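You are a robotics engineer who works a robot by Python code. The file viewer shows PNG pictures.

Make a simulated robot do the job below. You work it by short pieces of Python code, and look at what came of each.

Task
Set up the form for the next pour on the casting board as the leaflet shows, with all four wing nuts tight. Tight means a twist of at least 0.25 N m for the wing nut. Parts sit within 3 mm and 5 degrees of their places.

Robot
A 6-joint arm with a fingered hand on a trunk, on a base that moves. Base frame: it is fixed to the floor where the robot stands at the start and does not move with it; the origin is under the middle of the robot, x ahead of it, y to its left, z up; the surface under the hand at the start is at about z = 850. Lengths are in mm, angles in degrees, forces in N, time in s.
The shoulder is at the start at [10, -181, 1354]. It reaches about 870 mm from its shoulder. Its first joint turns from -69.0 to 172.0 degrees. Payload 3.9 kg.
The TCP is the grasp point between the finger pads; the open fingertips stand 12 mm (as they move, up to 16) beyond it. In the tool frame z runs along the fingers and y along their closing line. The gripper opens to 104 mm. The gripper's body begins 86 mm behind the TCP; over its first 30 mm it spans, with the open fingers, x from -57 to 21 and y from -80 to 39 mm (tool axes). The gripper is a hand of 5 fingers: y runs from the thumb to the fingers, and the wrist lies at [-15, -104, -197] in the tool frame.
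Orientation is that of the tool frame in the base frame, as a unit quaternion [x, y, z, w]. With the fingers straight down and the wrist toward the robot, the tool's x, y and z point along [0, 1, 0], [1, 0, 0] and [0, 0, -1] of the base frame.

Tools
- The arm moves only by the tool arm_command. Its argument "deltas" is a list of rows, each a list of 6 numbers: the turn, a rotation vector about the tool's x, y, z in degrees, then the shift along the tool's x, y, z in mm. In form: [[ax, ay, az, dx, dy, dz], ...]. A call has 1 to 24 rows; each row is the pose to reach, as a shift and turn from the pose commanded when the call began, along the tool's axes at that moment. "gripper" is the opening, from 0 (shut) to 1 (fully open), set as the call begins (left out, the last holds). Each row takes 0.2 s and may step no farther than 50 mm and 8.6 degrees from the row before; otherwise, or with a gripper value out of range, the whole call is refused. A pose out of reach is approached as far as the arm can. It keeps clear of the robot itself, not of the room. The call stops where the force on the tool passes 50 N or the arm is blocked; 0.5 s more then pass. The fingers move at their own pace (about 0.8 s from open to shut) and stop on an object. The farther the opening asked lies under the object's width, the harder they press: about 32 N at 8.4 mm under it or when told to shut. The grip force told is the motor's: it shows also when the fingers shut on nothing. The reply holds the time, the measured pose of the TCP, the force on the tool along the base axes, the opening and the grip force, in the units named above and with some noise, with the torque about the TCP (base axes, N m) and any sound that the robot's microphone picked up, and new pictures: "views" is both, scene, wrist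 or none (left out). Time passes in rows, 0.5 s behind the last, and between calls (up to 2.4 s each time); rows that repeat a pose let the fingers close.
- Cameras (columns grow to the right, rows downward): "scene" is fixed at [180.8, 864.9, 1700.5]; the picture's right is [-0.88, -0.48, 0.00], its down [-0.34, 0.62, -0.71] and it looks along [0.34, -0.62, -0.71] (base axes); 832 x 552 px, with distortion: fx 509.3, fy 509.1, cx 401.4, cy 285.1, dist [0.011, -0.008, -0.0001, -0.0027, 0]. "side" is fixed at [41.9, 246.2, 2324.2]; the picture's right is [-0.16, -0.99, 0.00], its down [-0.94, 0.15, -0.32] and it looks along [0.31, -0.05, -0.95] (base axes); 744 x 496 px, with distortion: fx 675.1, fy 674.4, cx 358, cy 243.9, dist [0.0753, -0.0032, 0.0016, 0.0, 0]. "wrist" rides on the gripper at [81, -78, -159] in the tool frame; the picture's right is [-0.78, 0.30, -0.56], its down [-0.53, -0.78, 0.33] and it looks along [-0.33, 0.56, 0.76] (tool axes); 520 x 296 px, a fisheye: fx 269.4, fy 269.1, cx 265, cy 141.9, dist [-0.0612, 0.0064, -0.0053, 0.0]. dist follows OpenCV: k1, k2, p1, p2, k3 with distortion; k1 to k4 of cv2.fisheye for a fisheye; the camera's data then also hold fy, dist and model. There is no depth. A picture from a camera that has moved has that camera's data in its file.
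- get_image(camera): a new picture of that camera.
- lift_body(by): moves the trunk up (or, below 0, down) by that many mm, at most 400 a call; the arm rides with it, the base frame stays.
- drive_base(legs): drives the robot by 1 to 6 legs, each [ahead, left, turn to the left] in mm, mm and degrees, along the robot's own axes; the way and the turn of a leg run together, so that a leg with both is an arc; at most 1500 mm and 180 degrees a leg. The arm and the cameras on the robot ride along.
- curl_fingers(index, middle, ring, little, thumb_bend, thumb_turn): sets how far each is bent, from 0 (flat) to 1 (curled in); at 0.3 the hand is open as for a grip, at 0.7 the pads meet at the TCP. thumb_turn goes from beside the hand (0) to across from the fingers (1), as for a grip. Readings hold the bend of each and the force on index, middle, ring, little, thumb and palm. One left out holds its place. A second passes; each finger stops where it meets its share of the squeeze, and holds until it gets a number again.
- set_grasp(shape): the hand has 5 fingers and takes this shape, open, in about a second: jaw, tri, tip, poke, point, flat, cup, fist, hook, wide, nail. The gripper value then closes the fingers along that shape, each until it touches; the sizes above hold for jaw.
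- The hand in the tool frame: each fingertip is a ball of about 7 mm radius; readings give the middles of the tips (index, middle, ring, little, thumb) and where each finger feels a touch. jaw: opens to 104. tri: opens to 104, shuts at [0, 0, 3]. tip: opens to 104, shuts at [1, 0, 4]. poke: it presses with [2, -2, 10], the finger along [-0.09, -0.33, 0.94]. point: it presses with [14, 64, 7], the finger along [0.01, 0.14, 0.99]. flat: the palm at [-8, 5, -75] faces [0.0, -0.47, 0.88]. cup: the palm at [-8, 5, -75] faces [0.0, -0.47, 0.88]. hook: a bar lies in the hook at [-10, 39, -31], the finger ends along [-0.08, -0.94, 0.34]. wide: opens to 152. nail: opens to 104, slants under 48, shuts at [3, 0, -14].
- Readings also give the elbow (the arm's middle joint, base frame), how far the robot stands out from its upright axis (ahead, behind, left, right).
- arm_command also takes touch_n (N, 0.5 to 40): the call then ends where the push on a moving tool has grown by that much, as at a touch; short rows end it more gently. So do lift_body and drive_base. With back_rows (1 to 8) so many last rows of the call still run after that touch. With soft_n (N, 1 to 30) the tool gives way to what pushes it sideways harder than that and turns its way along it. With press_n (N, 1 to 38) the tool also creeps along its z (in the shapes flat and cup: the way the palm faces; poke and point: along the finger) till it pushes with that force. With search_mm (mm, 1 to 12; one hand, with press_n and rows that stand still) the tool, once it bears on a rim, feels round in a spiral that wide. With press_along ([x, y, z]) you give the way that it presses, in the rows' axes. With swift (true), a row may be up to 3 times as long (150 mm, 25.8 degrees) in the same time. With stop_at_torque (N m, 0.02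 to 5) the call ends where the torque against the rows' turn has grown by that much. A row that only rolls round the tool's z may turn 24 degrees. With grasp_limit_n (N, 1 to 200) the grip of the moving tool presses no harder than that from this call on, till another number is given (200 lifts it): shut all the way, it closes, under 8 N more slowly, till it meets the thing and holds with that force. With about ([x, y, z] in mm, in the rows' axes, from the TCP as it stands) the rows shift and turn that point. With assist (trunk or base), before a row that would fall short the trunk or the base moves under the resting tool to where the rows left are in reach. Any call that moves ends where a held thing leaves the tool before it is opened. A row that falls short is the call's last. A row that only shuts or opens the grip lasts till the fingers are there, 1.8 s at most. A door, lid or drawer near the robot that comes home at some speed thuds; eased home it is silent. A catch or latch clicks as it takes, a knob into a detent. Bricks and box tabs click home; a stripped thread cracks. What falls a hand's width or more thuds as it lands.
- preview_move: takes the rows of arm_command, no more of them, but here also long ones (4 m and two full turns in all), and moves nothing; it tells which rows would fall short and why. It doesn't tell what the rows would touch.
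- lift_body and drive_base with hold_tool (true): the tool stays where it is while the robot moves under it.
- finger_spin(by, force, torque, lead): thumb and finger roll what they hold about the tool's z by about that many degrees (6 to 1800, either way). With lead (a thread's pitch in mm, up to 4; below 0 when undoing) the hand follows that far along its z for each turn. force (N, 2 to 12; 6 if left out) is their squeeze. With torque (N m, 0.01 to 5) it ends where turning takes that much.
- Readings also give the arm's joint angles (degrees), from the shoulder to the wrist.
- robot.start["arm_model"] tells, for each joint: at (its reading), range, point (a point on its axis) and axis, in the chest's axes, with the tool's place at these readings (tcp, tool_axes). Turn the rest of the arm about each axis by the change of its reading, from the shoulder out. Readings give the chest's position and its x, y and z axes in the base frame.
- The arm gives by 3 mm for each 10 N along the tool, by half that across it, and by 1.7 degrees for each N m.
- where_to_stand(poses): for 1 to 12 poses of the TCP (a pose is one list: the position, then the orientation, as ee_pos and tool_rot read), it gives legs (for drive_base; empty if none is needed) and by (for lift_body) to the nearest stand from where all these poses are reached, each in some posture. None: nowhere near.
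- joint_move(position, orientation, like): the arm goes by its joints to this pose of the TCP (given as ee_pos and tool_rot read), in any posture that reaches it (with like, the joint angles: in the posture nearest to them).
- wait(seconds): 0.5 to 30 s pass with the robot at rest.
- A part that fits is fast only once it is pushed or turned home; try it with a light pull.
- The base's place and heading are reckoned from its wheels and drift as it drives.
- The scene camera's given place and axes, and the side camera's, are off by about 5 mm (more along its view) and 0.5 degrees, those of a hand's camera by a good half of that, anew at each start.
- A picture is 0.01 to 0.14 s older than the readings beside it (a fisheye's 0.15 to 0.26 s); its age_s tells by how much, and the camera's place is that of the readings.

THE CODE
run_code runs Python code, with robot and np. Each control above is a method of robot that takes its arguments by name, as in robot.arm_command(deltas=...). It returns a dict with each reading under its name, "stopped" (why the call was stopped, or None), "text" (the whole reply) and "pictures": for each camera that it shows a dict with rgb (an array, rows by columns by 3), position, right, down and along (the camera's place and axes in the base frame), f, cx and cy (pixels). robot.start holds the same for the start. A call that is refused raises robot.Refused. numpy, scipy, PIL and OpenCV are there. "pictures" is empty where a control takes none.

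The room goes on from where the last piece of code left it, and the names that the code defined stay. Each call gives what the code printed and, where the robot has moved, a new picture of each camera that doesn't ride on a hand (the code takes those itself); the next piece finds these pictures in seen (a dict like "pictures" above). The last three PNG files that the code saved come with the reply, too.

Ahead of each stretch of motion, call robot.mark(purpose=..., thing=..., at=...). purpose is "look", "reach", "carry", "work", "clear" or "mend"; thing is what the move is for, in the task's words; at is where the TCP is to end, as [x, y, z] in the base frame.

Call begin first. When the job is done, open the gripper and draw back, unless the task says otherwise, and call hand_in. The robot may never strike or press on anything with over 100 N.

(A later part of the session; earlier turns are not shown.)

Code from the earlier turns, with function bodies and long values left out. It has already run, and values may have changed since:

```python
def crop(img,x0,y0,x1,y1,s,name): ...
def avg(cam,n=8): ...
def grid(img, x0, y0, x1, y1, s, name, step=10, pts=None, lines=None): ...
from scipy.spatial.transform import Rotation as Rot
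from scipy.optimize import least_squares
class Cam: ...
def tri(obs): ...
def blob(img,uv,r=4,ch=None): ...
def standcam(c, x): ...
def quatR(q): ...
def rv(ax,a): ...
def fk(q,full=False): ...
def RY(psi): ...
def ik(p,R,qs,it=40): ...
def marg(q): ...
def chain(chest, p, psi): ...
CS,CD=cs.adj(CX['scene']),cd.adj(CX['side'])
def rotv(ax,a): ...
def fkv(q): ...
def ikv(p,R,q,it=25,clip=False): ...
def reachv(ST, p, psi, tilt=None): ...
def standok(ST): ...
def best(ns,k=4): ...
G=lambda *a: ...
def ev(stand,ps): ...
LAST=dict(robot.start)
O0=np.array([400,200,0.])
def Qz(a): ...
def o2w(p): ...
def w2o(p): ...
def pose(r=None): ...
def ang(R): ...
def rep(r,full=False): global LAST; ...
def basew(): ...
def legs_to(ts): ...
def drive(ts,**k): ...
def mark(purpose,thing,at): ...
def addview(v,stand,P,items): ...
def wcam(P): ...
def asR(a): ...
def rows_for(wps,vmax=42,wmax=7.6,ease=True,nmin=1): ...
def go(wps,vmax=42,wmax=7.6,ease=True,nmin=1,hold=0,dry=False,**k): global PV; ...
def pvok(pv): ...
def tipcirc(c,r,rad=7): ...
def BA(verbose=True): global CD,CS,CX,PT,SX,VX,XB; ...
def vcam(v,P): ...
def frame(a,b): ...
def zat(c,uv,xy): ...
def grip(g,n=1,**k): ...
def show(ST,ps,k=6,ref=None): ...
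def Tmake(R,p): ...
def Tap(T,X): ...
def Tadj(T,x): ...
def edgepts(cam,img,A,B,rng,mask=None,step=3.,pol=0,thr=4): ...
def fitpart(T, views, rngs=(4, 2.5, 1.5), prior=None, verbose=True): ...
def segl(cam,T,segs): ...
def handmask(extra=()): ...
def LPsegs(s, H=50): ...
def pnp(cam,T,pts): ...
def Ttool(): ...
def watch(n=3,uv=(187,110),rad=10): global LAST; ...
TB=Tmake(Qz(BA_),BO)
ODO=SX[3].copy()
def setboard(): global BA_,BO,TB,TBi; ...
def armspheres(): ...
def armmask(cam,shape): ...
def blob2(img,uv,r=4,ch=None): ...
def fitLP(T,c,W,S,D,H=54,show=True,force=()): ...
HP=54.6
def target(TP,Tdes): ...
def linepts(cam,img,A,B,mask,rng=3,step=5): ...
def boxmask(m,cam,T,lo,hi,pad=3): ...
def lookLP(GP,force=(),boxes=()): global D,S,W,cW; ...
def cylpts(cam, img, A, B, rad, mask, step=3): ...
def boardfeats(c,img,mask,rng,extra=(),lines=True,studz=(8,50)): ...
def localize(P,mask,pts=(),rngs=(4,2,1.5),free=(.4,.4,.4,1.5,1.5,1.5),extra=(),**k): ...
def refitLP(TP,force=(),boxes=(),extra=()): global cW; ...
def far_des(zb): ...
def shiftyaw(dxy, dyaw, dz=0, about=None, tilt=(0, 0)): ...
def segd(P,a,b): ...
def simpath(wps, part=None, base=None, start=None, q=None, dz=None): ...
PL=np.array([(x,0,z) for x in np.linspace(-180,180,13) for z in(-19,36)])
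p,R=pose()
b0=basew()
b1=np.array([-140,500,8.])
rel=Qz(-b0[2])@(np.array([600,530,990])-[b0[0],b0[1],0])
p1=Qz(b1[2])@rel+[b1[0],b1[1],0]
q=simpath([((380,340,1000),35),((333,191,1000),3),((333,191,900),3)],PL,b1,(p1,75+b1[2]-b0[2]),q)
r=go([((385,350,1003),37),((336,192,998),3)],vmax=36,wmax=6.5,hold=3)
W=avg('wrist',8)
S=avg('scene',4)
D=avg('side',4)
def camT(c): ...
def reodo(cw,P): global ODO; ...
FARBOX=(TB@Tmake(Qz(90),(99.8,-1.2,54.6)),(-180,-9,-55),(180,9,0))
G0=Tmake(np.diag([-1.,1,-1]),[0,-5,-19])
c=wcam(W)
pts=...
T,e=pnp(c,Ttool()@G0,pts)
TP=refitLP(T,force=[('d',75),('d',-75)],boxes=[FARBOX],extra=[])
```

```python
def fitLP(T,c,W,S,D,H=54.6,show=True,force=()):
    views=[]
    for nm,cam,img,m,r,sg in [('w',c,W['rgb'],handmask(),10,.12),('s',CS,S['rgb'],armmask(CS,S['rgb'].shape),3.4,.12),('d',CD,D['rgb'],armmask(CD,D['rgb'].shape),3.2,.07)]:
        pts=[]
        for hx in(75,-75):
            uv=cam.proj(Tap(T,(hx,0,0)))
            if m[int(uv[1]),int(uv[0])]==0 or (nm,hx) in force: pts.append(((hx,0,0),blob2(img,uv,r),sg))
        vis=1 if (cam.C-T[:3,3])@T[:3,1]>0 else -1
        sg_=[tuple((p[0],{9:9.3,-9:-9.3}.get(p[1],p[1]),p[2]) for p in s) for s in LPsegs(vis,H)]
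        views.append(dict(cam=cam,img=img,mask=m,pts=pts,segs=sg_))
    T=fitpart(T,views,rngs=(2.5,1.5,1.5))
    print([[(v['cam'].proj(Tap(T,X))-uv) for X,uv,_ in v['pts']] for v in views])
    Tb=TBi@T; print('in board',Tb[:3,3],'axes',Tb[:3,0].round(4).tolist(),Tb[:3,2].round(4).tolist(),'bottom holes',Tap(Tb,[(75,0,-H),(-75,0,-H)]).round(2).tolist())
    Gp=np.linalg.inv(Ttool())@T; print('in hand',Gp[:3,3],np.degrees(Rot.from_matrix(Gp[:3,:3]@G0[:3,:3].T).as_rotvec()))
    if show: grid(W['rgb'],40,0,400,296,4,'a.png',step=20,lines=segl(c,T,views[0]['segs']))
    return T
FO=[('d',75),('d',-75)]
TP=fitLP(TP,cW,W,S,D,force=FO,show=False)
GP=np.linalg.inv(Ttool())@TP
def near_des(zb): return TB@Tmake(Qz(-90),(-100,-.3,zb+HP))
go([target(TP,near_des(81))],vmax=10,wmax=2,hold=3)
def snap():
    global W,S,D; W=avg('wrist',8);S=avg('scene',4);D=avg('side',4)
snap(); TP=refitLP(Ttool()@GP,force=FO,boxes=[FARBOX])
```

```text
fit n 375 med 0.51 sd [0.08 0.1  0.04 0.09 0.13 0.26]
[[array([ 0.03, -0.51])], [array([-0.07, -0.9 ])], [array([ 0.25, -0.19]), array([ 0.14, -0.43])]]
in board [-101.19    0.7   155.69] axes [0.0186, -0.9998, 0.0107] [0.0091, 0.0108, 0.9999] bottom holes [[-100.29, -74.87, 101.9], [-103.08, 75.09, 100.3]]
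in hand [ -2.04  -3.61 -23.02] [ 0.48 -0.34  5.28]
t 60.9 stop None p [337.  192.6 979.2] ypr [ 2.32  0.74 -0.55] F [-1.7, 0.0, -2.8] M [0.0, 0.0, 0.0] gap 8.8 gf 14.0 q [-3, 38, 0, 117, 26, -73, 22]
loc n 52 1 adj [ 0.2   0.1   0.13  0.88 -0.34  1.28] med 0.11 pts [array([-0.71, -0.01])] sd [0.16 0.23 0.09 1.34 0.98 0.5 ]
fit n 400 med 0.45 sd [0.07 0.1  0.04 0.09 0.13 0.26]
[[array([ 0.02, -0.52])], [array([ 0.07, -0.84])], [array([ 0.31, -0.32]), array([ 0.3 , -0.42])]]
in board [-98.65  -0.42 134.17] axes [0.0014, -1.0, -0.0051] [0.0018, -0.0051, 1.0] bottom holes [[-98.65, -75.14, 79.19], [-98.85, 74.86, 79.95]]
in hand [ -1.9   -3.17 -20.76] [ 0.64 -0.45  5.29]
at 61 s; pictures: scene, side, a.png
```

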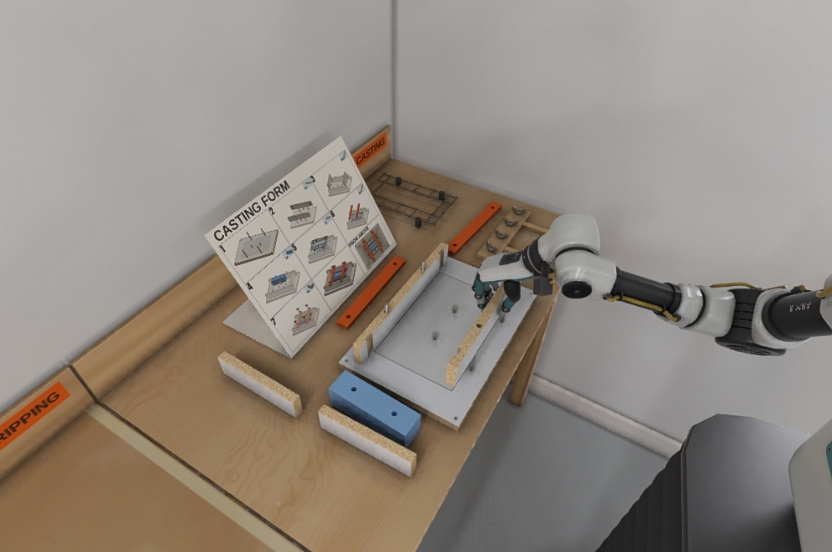

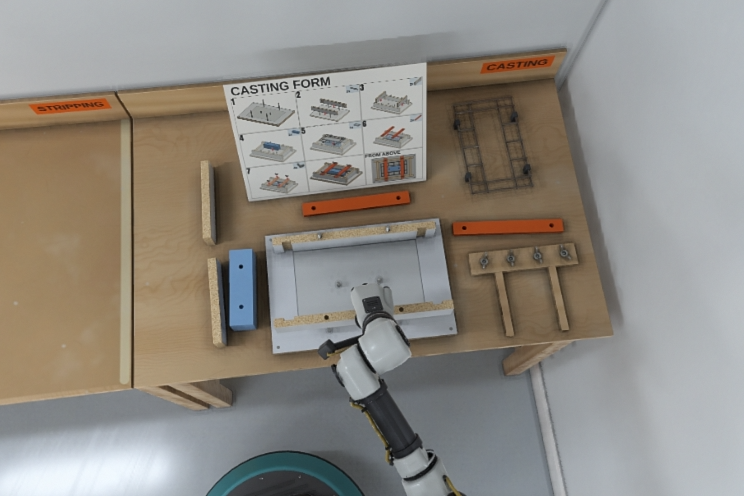

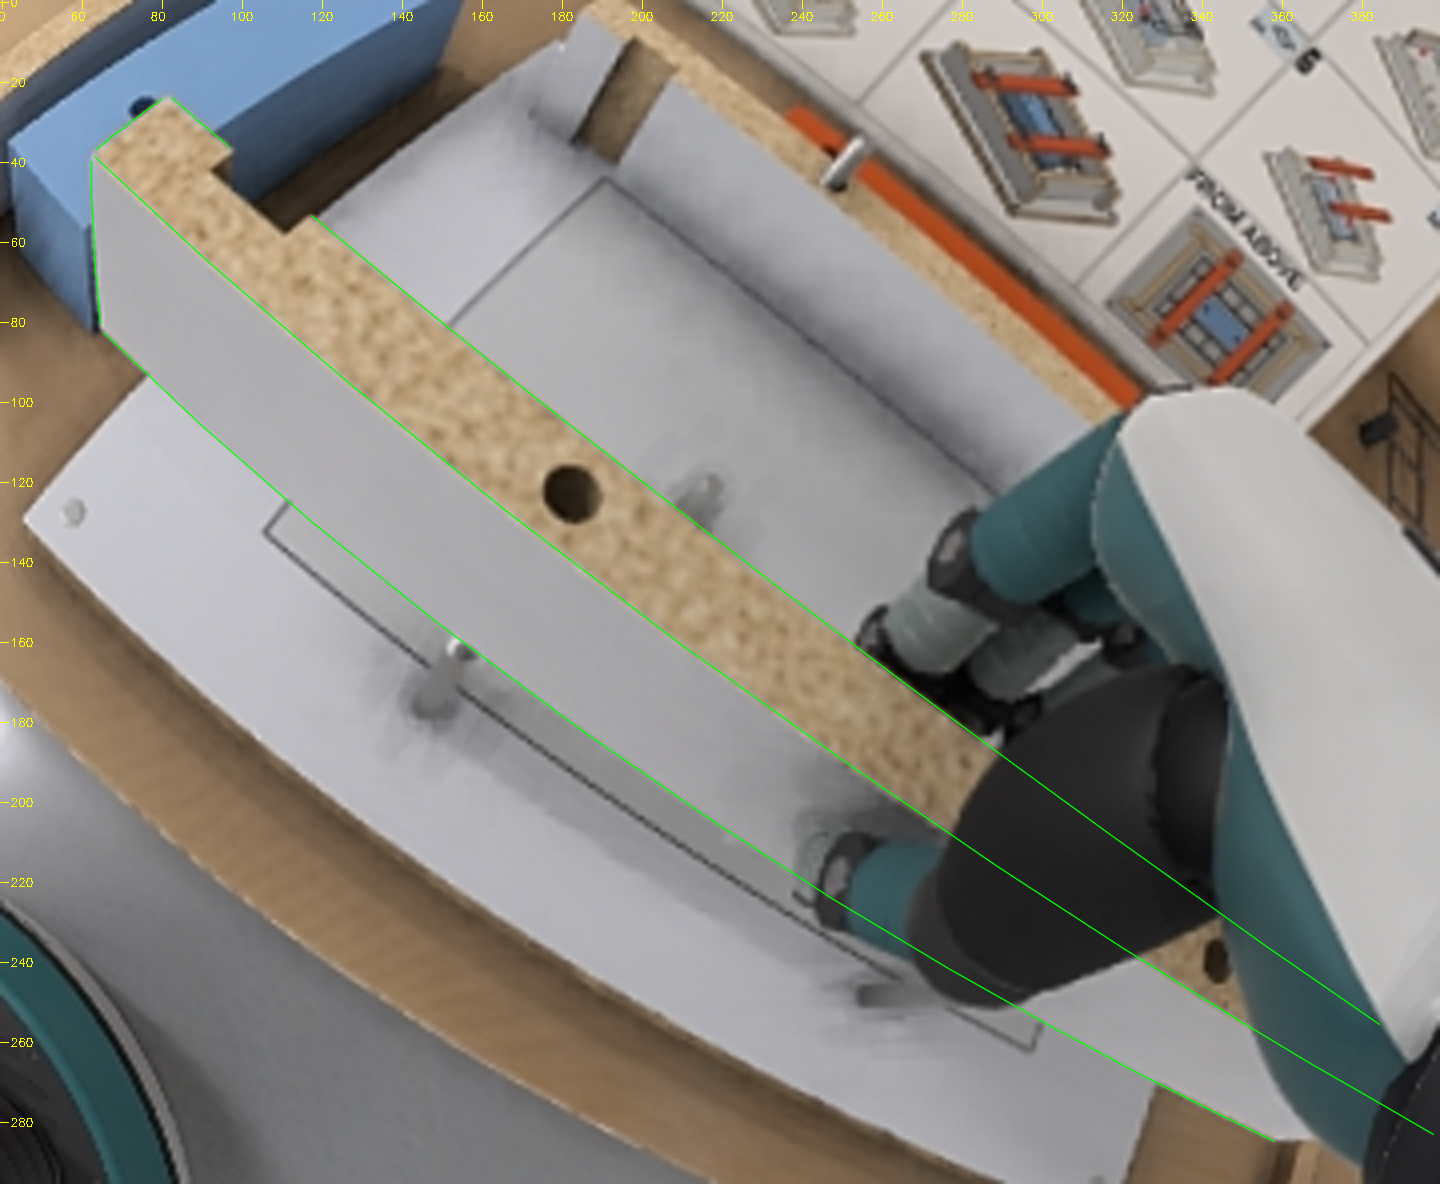

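```python
u=blob2(S['rgb'],CS.proj(Tap(TP,(-75,0,0))),3.4); v=blob2(D['rgb'],CD.proj(Tap(TP,(-75,0,0))),3.2); X,e=tri([(CS,u),(CD,v)]); print(Tap(TBi,X),e)
GP=np.linalg.inv(Ttool())@TP
r=go([shiftyaw((-.8,0),0,-2),shiftyaw((-.8,0),0,-18)],vmax=2.5,ease=False,touch_n=6)
print(Tap(TBi@Ttool()@GP,(0,0,-HP)))
```

```text
[-99.19  75.3  133.19] [array([0.02, 0.01]), array([-0.  , -0.02])]
t 62.9 stop None p [334.4 193.8 962.2] ypr [ 2.32  0.58 -0.56] F [0.4, 0.4, -2.2] M [0.03, -0.03, 0.01] gap 8.9 gf 13.7 q [-4, 36, 0, 116, 25, -71, 21]
[-101.4     0.83   62.58]
at 63 s; pictures: scene, side
```

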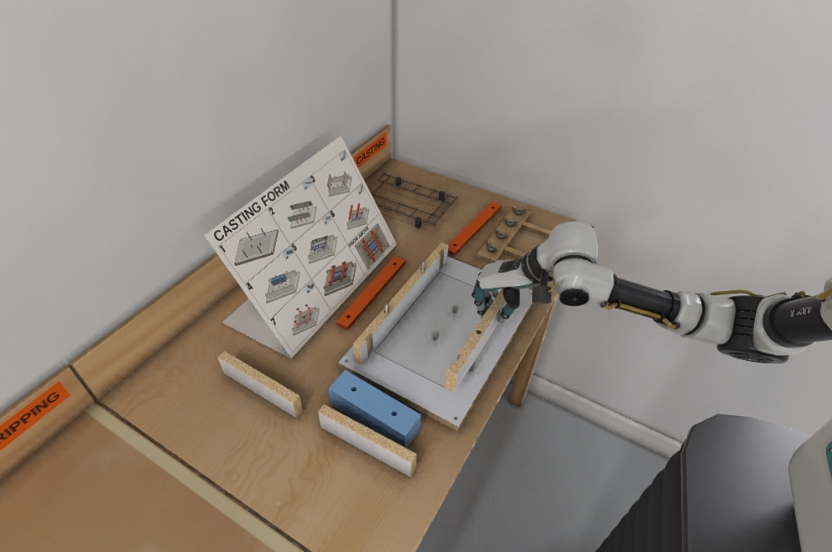

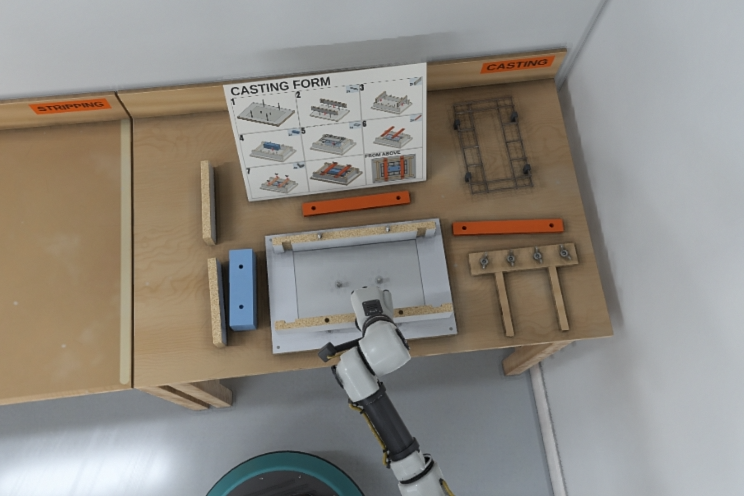

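```python
r=go([shiftyaw((0,-.3),0,-67)],vmax=5,ease=False,touch_n=7)
print(Tap(TBi@Ttool()@GP,(0,0,-HP)))
snap(); grid(W['rgb'],0,0,520,296,2.8,'a.png',step=20)
# stands for the end panels
for s in [(45,425,20,0),(30,450,22,0),(30,425,25,0),(40,400,28,0),(20,450,28,0),(0,450,32,0)]:
    ev(s,[((677,497,884),91),((677,497,960),91),((440,335,900),91),((440,335,965),91)])
```

```text
t 66.5 stop stopped in row 14: the force on the tool changed by as much as was asked; the commanded pose now lies on the row's line, as far along as the tool got p [337.1 193.1 899.7] ypr [ 2.32  0.58 -0.56] F [-0.3, -1.0, -0.2] M [-0.03, -0.01, -0.01] gap 8.9 gf 13.8 q [-5, 29, 0, 107, 20, -63, 15]
[-98.67   0.27   0.08]
(45, 425, 20, 0) (677, 497, 884) 91 -99 [63, 2, 0, 12, 39, -68, -86] elbow [ 411.  355. 1233.]
(45, 425, 20, 0) (677, 497, 960) 91 25 [52, 2, 0, 47, 37, -88, -70] elbow [ 384.  344. 1176.]
(45, 425, 20, 0) (440, 335, 900) 91 25 [-6, 27, 0, 118, 59, -88, -53] elbow [ 164.  120. 1058.]
(45, 425, 20, 0) (440, 335, 965) 91 16 [-5, 35, 0, 127, 66, -89, -42] elbow [ 189.   85. 1083.]
(30, 450, 22, 0) (677, 497, 884) 91 -99 [67, 7, 0, 5, 42, -66, -91] elbow [ 412.  371. 1254.]
(30, 450, 22, 0) (677, 497, 960) 91 23 [53, 7, 0, 46, 40, -88, -72] elbow [ 382.  354. 1181.]
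(30, 450, 22, 0) (440, 335, 900) 91 27 [-9, 38, 0, 117, 67, -79, -52] elbow [ 171.   97. 1091.]
(30, 450, 22, 0) (440, 335, 965) 91 18 [-9, 50, 0, 125, 75, -76, -42] elbow [ 197.   53. 1139.]
(30, 425, 25, 0) (677, 497, 884) 91 -99 [63, 8, 0, 12, 42, -68, -86] elbow [ 410.  358. 1231.]
(30, 425, 25, 0) (677, 497, 960) 91 26 [51, 8, 0, 49, 40, -87, -69] elbow [ 384.  340. 1173.]
(30, 425, 25, 0) (440, 335, 900) 91 25 [-11, 37, 0, 119, 65, -77, -49] elbow [ 180.   78. 1090.]
(30, 425, 25, 0) (440, 335, 965) 91 16 [-11, 50, 0, 127, 73, -74, -38] elbow [ 211.   34. 1139.]
(40, 400, 28, 0) (677, 497, 884) 91 12 [51, 8, 0, 35, 41, -75, -76] elbow [ 397.  334. 1172.]
(40, 400, 28, 0) (677, 497, 960) 91 26 [47, 9, 0, 56, 41, -88, -65] elbow [ 387.  323. 1154.]
(40, 400, 28, 0) (440, 335, 900) 91 21 [-14, 36, 0, 122, 62, -75, -45] elbow [ 193.   57. 1090.]
(40, 400, 28, 0) (440, 335, 965) 91 13 [-15, 50, 0, 131, 69, -71, -33] elbow [ 230.   12. 1143.]
(20, 450, 28, 0) (677, 497, 884) 91 -3 [59, 13, 0, 19, 45, -72, -86] elbow [ 406.  368. 1214.]
(20, 450, 28, 0) (677, 497, 960) 91 26 [49, 15, 0, 52, 45, -89, -69] elbow [ 382.  346. 1166.]
(20, 450, 28, 0) (440, 335, 900) 91 25 [-19, 52, 0, 118, 75, -62, -48] elbow [ 202.   50. 1153.]
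(20, 450, 28, 0) (440, 335, 965) 91 17 [-27, 78, 0, 126, 87, -43, -38] elbow [ 262.   10. 1283.]
(0, 450, 32, 0) (677, 497, 884) 91 -99 [65, 17, 0, 6, 47, -68, -91] elbow [ 409.  380. 1249.]
(0, 450, 32, 0) (677, 497, 960) 91 24 [50, 20, 0, 47, 48, -87, -71] elbow [ 382.  348. 1179.]
(0, 450, 32, 0) (440, 335, 900) 91 27 [-25, 62, 0, 116, 82, -51, -47] elbow [ 227.   37. 1201.]
(0, 450, 32, 0) (440, 335, 965) 91 -99 [-36, 93, 0, 122, 103, -27, -46] elbow [ 308.   43. 1352.]
at 67 s; pictures: scene, side, a.png
```

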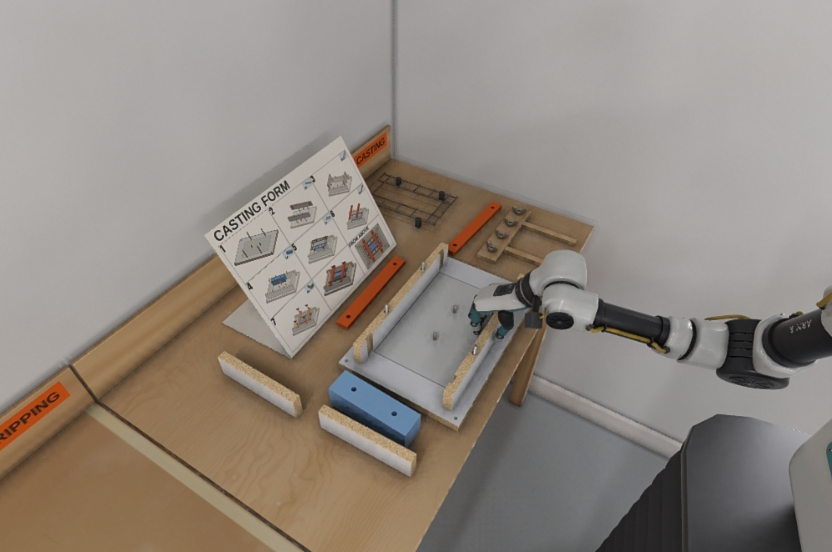

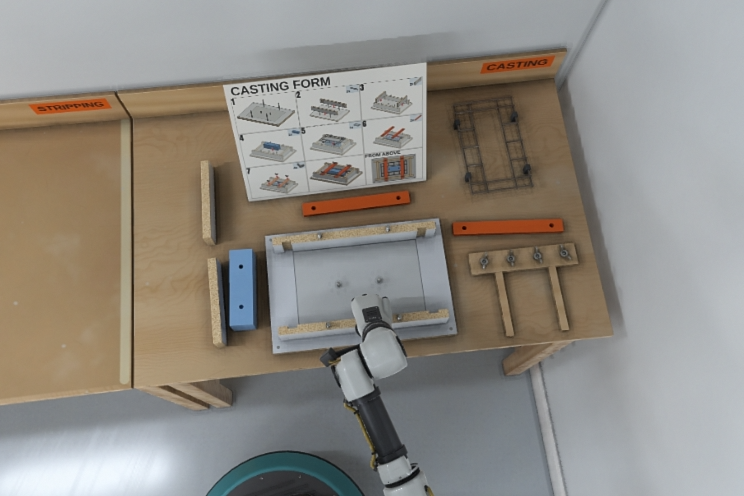

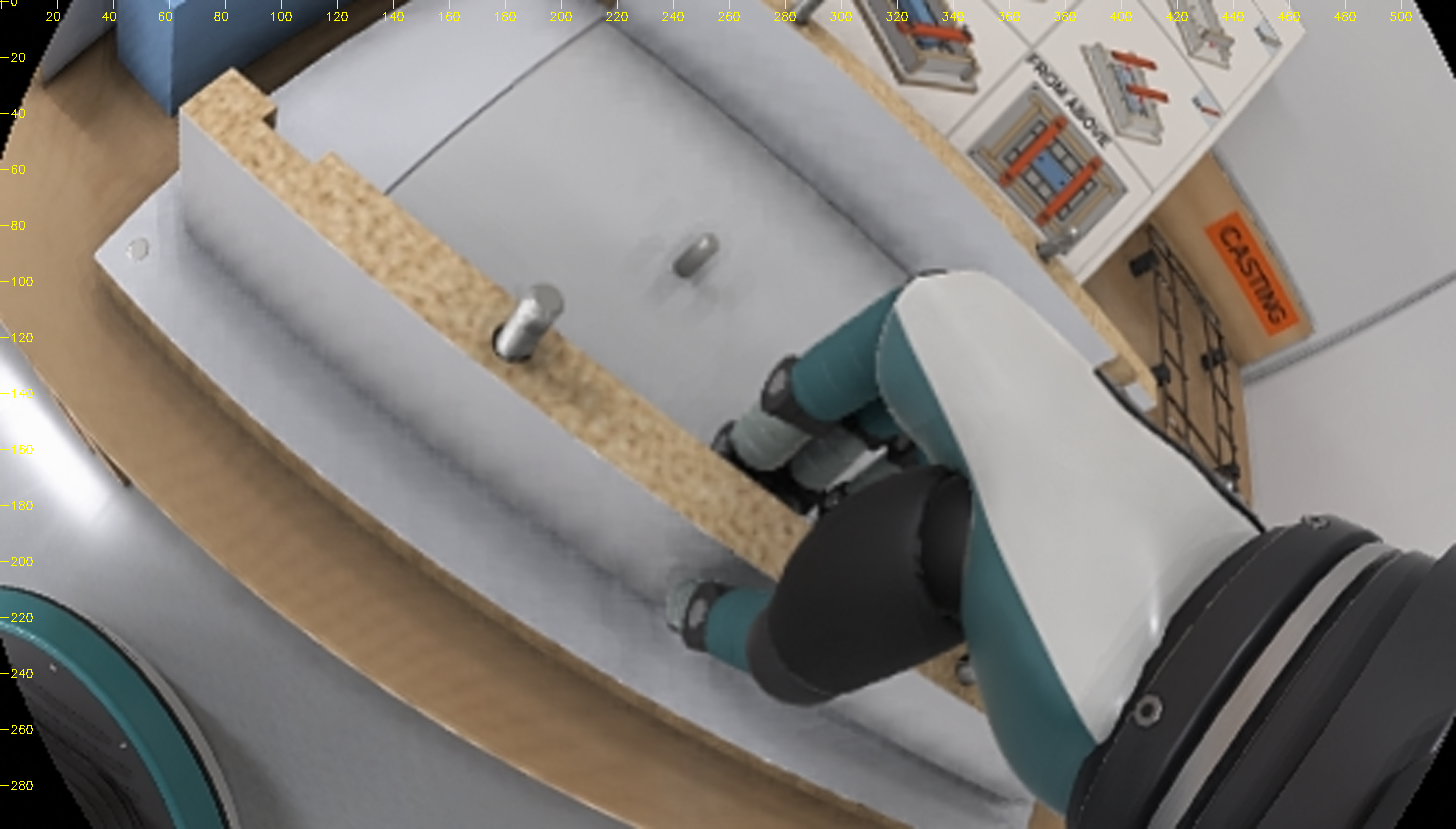

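```python
def carryrel(pw,psi,b1):
    b0=basew(); rel=Qz(-b1[2])@(np.array(pw,float)-[b1[0],b1[1],0]); return Qz(b0[2])@rel+[b0[0],b0[1],0],psi-b1[2]+b0[2]
def rectT(ns):
    a,b,c_,d=[PT[n] for n in ns]; o=(a+b+c_+d)/4; u=a+b-c_-d; print(ns,o,np.degrees(np.arctan2(u[1],u[0])),np.linalg.norm(u)/2,np.linalg.norm(a+d-b-c_)/2); return Tmake(Qz(np.degrees(np.arctan2(u[1],u[0]))),o)
TE1=rectT(['E1a','E1b','E1c','E1d']);TE2=rectT(['E2a','E2b','E2c','E2d']);TBk=rectT(['Ba','Bb','Bc','Bd'])
p,R=pose(); mark('clear','long panel',p+[0,0,60])
grip(36/104)
e1=TE1[:3,3]; mark('reach','end panel',(e1[0],e1[1],884))
b1=(38,400,28); pw,ps=carryrel((e1[0]-3,e1[1]+2,968),90,b1); print(pw,ps)
go([(p+[0,0,45],R),(p+[12,14,75],10),(pw,ps)])
drive([b1])
rep(robot.wait(seconds=0.5)); snap()
grid(W['rgb'],0,0,520,296,2.8,'a.png',step=20,pts=wcam(W).proj(np.array([PT[n] for n in PT if not n.startswith('L')])))
```

```text
['E1a', 'E1b', 'E1c', 'E1d'] [676.05 497.01 900.72] -3.648952781540084 187.9429789265764 18.29083329454256
['E2a', 'E2b', 'E2c', 'E2d'] [438.27 499.09 900.72] -1.3044068095959085 187.75424876578788 17.50451365202909
['Ba', 'Bb', 'Bc', 'Bd'] [457.23 440.15 900.46] -5.440861523883705 169.73154601415217 49.763679545525875
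t 68.0 stop None p [337.1 193.3 899.8] ypr [ 2.32  0.58 -0.56] F [0.0, -0.3, 0.0] M [0.02, -0.01, 0.0] gap 35.9 gf 0.1 q [-5, 29, 0, 107, 20, -63, 15]
[[6.1, 24.5, 4.1], [-10.2, 25.2, 4.2], [-27.8, 25.2, -0.1], [-43.0, 27.8, -12.8], [0.3, -25.5, 2.8]] [0.0, 0.0, 0.0, 0.0, 0.0, 0.0]
[483.97 369.86 968.  ] 69.57174187341792
t 71.6 stop None p [483.4 369.8 967.9] ypr [69.35  0.    0.  ] F [-0.3, -0.4, -1.3] M [0.04, 0.0, 0.01] gap 35.3 gf 0.1 q [44, 9, 0, 62, 40, -90, -61]
t 73.9 stop None p [671.1 502.7 968.4] ypr [90.43  0.    0.  ] F [-0.3, -0.4, 0.5] M [0.01, 0.0, 0.0] gap 35.3 gf 0.0 q [44, 9, 0, 62, 40, -90, -61]
legs [[145.5, -150.9, 20.4]] base [ 40.55 402.03  28.97]
t 74.4 stop None p [671.  503.  968.3] ypr [90.43  0.    0.  ] F [0.5, -0.2, 0.7] M [0.0, 0.04, -0.02] gap 35.3 gf 0.1 q [45, 9, 0, 62, 40, -90, -61]
at 74 s; pictures: scene, side, a.png
```

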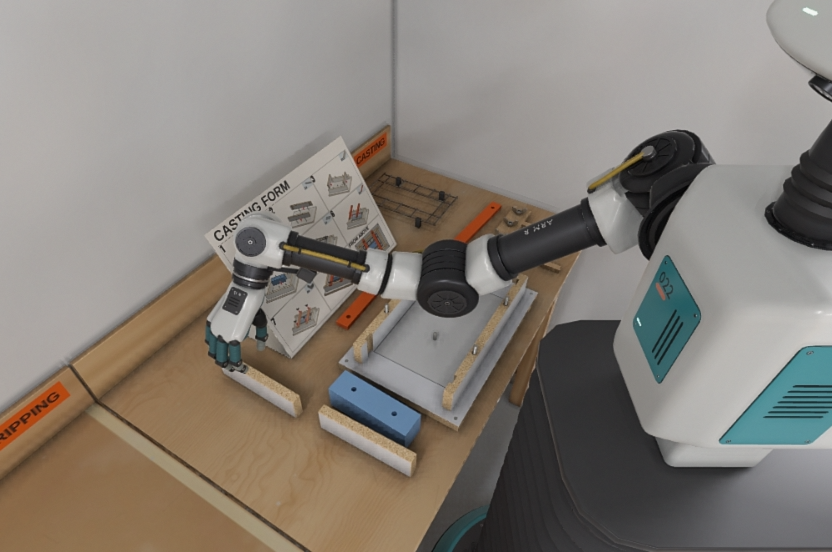

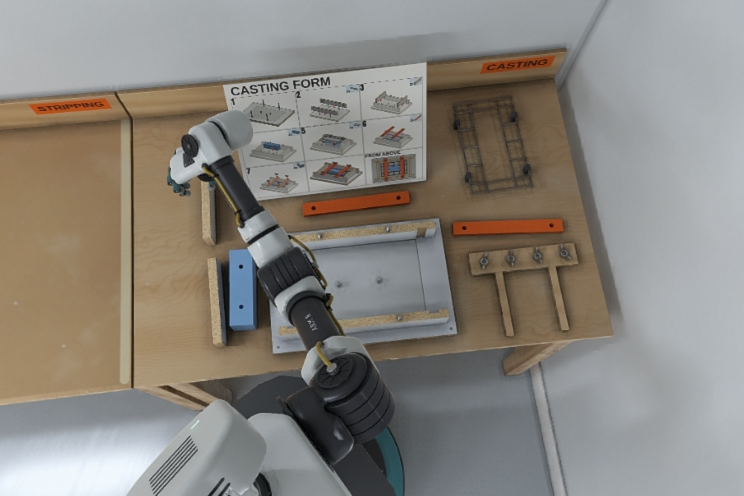

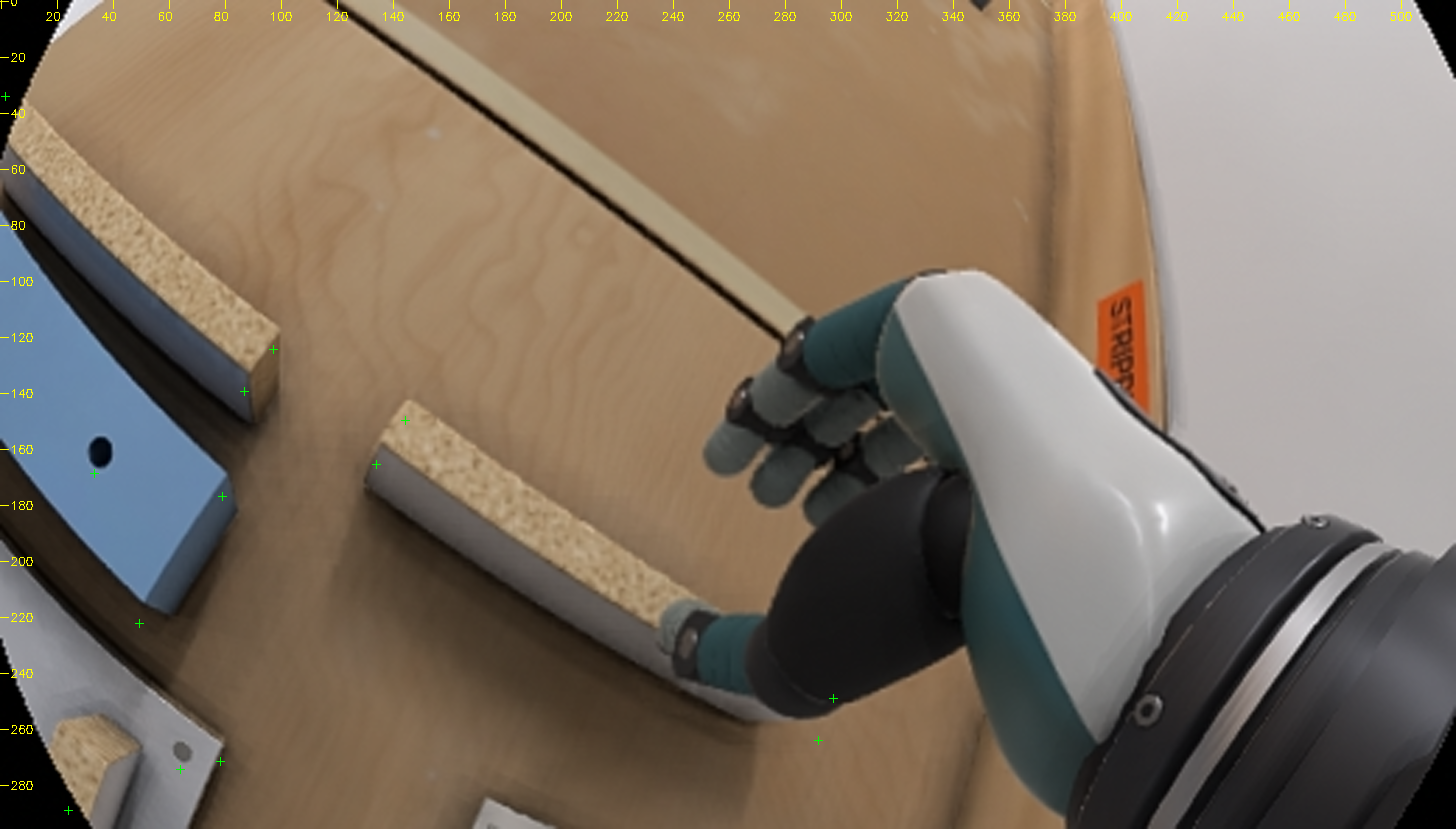

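```python
def locpts(P,items,free=(.5,.5,.5,8,8,8),zfix=True):
    c0=wcam(P); pts=[(PT[k] if isinstance(k,str) else np.array(k),blob2(P['rgb'],uv,r,0 if isinstance(k,str) and k[0]=='b' else None) if r else np.array(uv),.2 if r else .6) for k,uv,r in items]
    def mk(x): return standcam(c0.adj(x[3:]),x[:3])
    s=least_squares(lambda x:np.concatenate([x/np.array([15,15,1.5,.2,.2,.2,.8,.8,.8])]+[(mk(x).proj(X)-uv)/sg for X,uv,sg in pts]),np.zeros(9),loss='soft_l1',f_scale=2)
    c=mk(s.x); print(s.x,[c.proj(X)-uv for X,uv,sg in pts]); reodo(c,P); return c
cW=locpts(W,[('Bf',(35.5,160.7),8),('scFL',(64.5,267.7),5.5),('bdFL',(79,264),0),('E1c',(135.3,158),0),('E1d',(145.5,142),0),('E2a',(99,117),0),('E2b',(88.5,132.5),0),('Ba',(80.5,168.5),0),('Bb',(51,214),0)])
print(pose()[0],ang(pose()[1]))
go([((e1[0],e1[1]-1,925),89.5),((e1[0],e1[1]-1,883),89.5)],vmax=28)
r=grip(0,3,grasp_limit_n=14)
W=avg('wrist',4); grid(W['rgb'],0,0,520,296,2.8,'a.png',step=20)
```

```text
[ 0.58 -6.22 -0.32 -0.07 -0.03 -0.04 -0.02  0.03  0.02] [array([-0.14,  0.08]), array([ 0.02, -0.2 ]), array([0.13, 0.58]), array([ 0.08, -0.49]), array([0.21, 0.12]), array([0.34, 0.41]), array([ 0.26, -0.36]), array([0.37, 0.25]), array([-0.44,  0.27])]
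ODO [-5.66 -8.1  -0.35] dz 0.04
[673.19 495.52 968.3 ] [90.11  0.    0.  ]
t 76.0 stop None p [674.7 497.6 883.3] ypr [89.77  0.    0.  ] F [-0.1, -0.6, -0.9] M [0.0, 0.0, 0.01] gap 35.3 gf 0.1 q [48, 8, 0, 40, 40, -75, -72]
t 77.7 stop None p [674.8 497.5 883. ] ypr [89.77  0.    0.  ] F [0.0, 0.3, 0.5] M [0.02, 0.05, 0.01] gap 10.9 gf 14.3 q [48, 8, 0, 40, 40, -75, -73]
[[5.3, 12.0, 4.8], [-11.6, 11.3, 3.9], [-26.5, 8.7, -0.7], [-41.3, 7.2, -12.4], [1.2, -17.0, 2.7]] [8.1, 2.8, 2.2, 0.8, 13.9, 0.0]
at 78 s; pictures: scene, side, a.png
```

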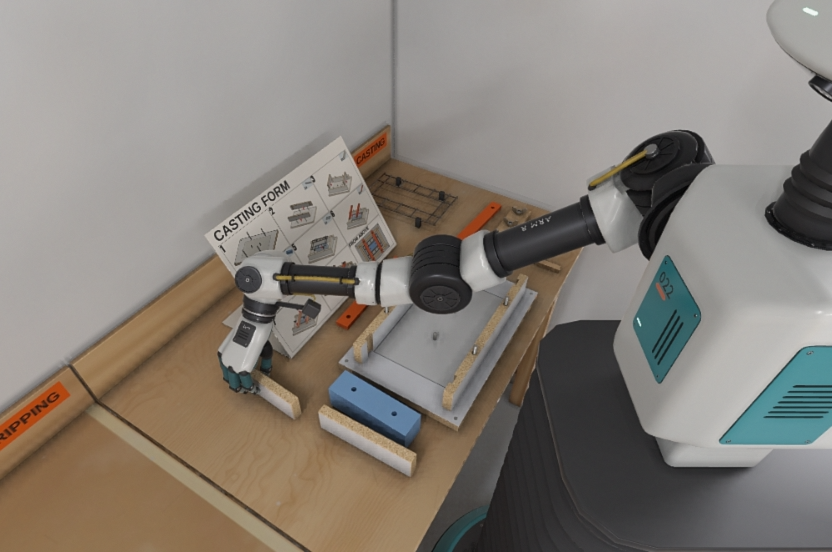

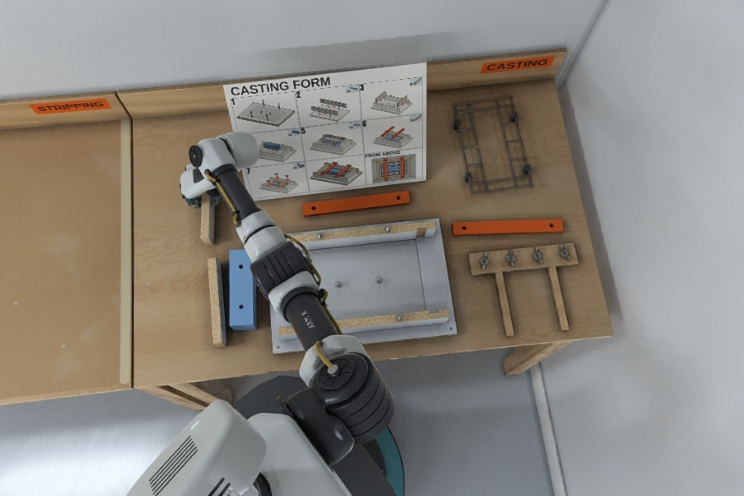

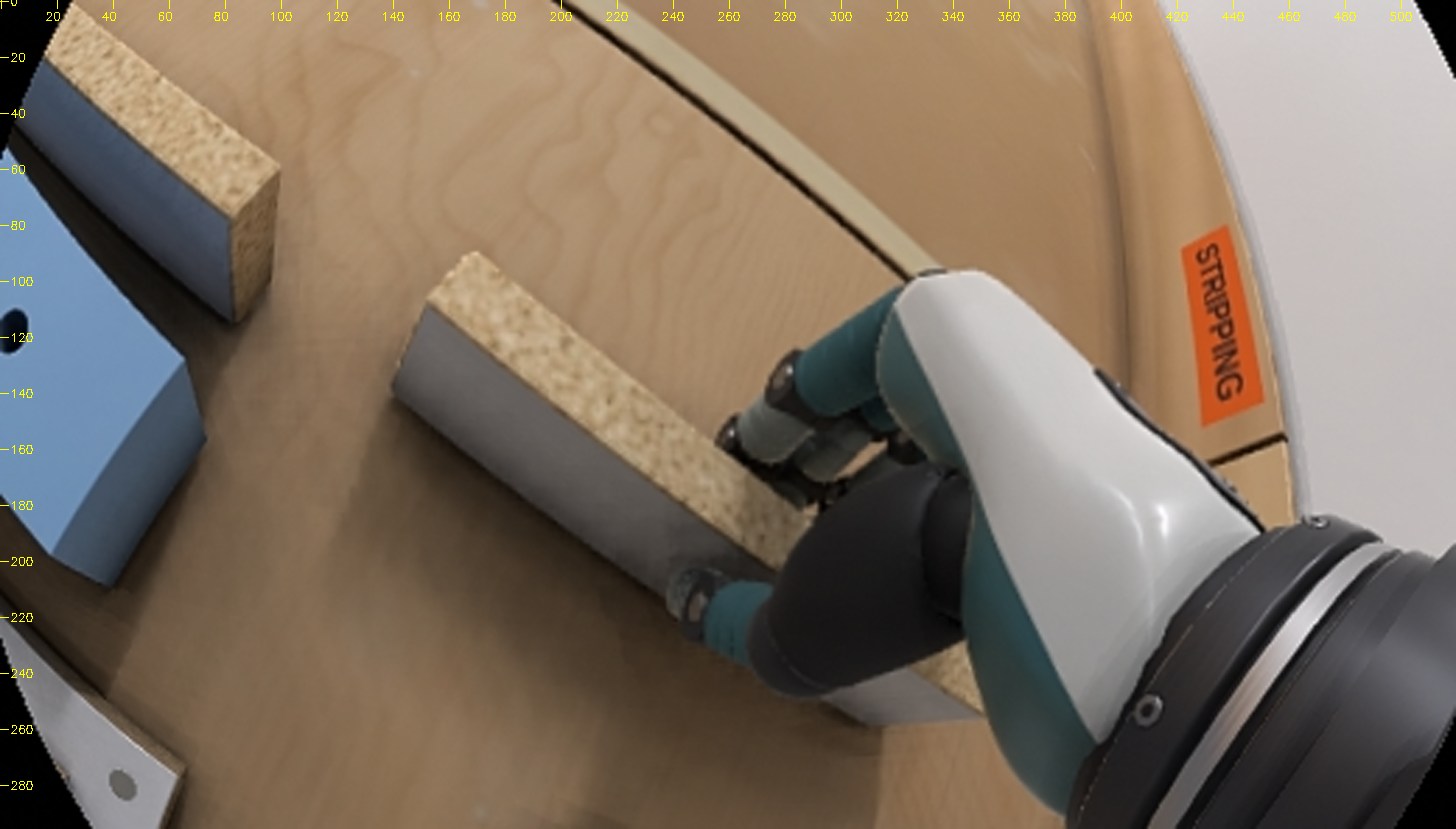

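```python
EL=Tap(TB,(0,149.5,0)); mark('carry','end panel',(EL[0],EL[1],903))
p,R=pose()
r=go([((p[0],p[1],925),R),((p[0]-25,p[1]-8,968),90),((540,420,978),92),((EL[0],EL[1]+2,970),93)],vmax=36,hold=3); print(r['fingertips'],r['finger forces'])
snap()
grid(W['rgb'],0,0,520,296,2.8,'a.png',step=20,pts=wcam(W).proj(np.array([PT[n] for n in PT if not n.startswith(('L','E1'))])))
grid(S['rgb'],325,280,485,440,7,'b.png'); grid(D['rgb'],230,215,350,355,7,'c.png')
```

```text
t 81.7 stop None p [439.2 340.1 970.6] ypr [92.75  0.23  0.  ] F [1.6, 0.2, -0.3] M [-0.02, -0.04, -0.03] gap 11.4 gf 14.1 q [-13, 46, 0, 131, 67, -76, -34]
[[6.1, 11.8, 4.4], [-11.6, 11.3, 3.9], [-28.6, 9.2, -0.3], [-43.4, 7.9, -12.3], [-0.2, -16.7, 3.4]] [8.6, 2.9, 2.6, 0.5, 14.5, 0.0]
at 82 s; pictures: scene, side, a.png, b.png, c.png
```

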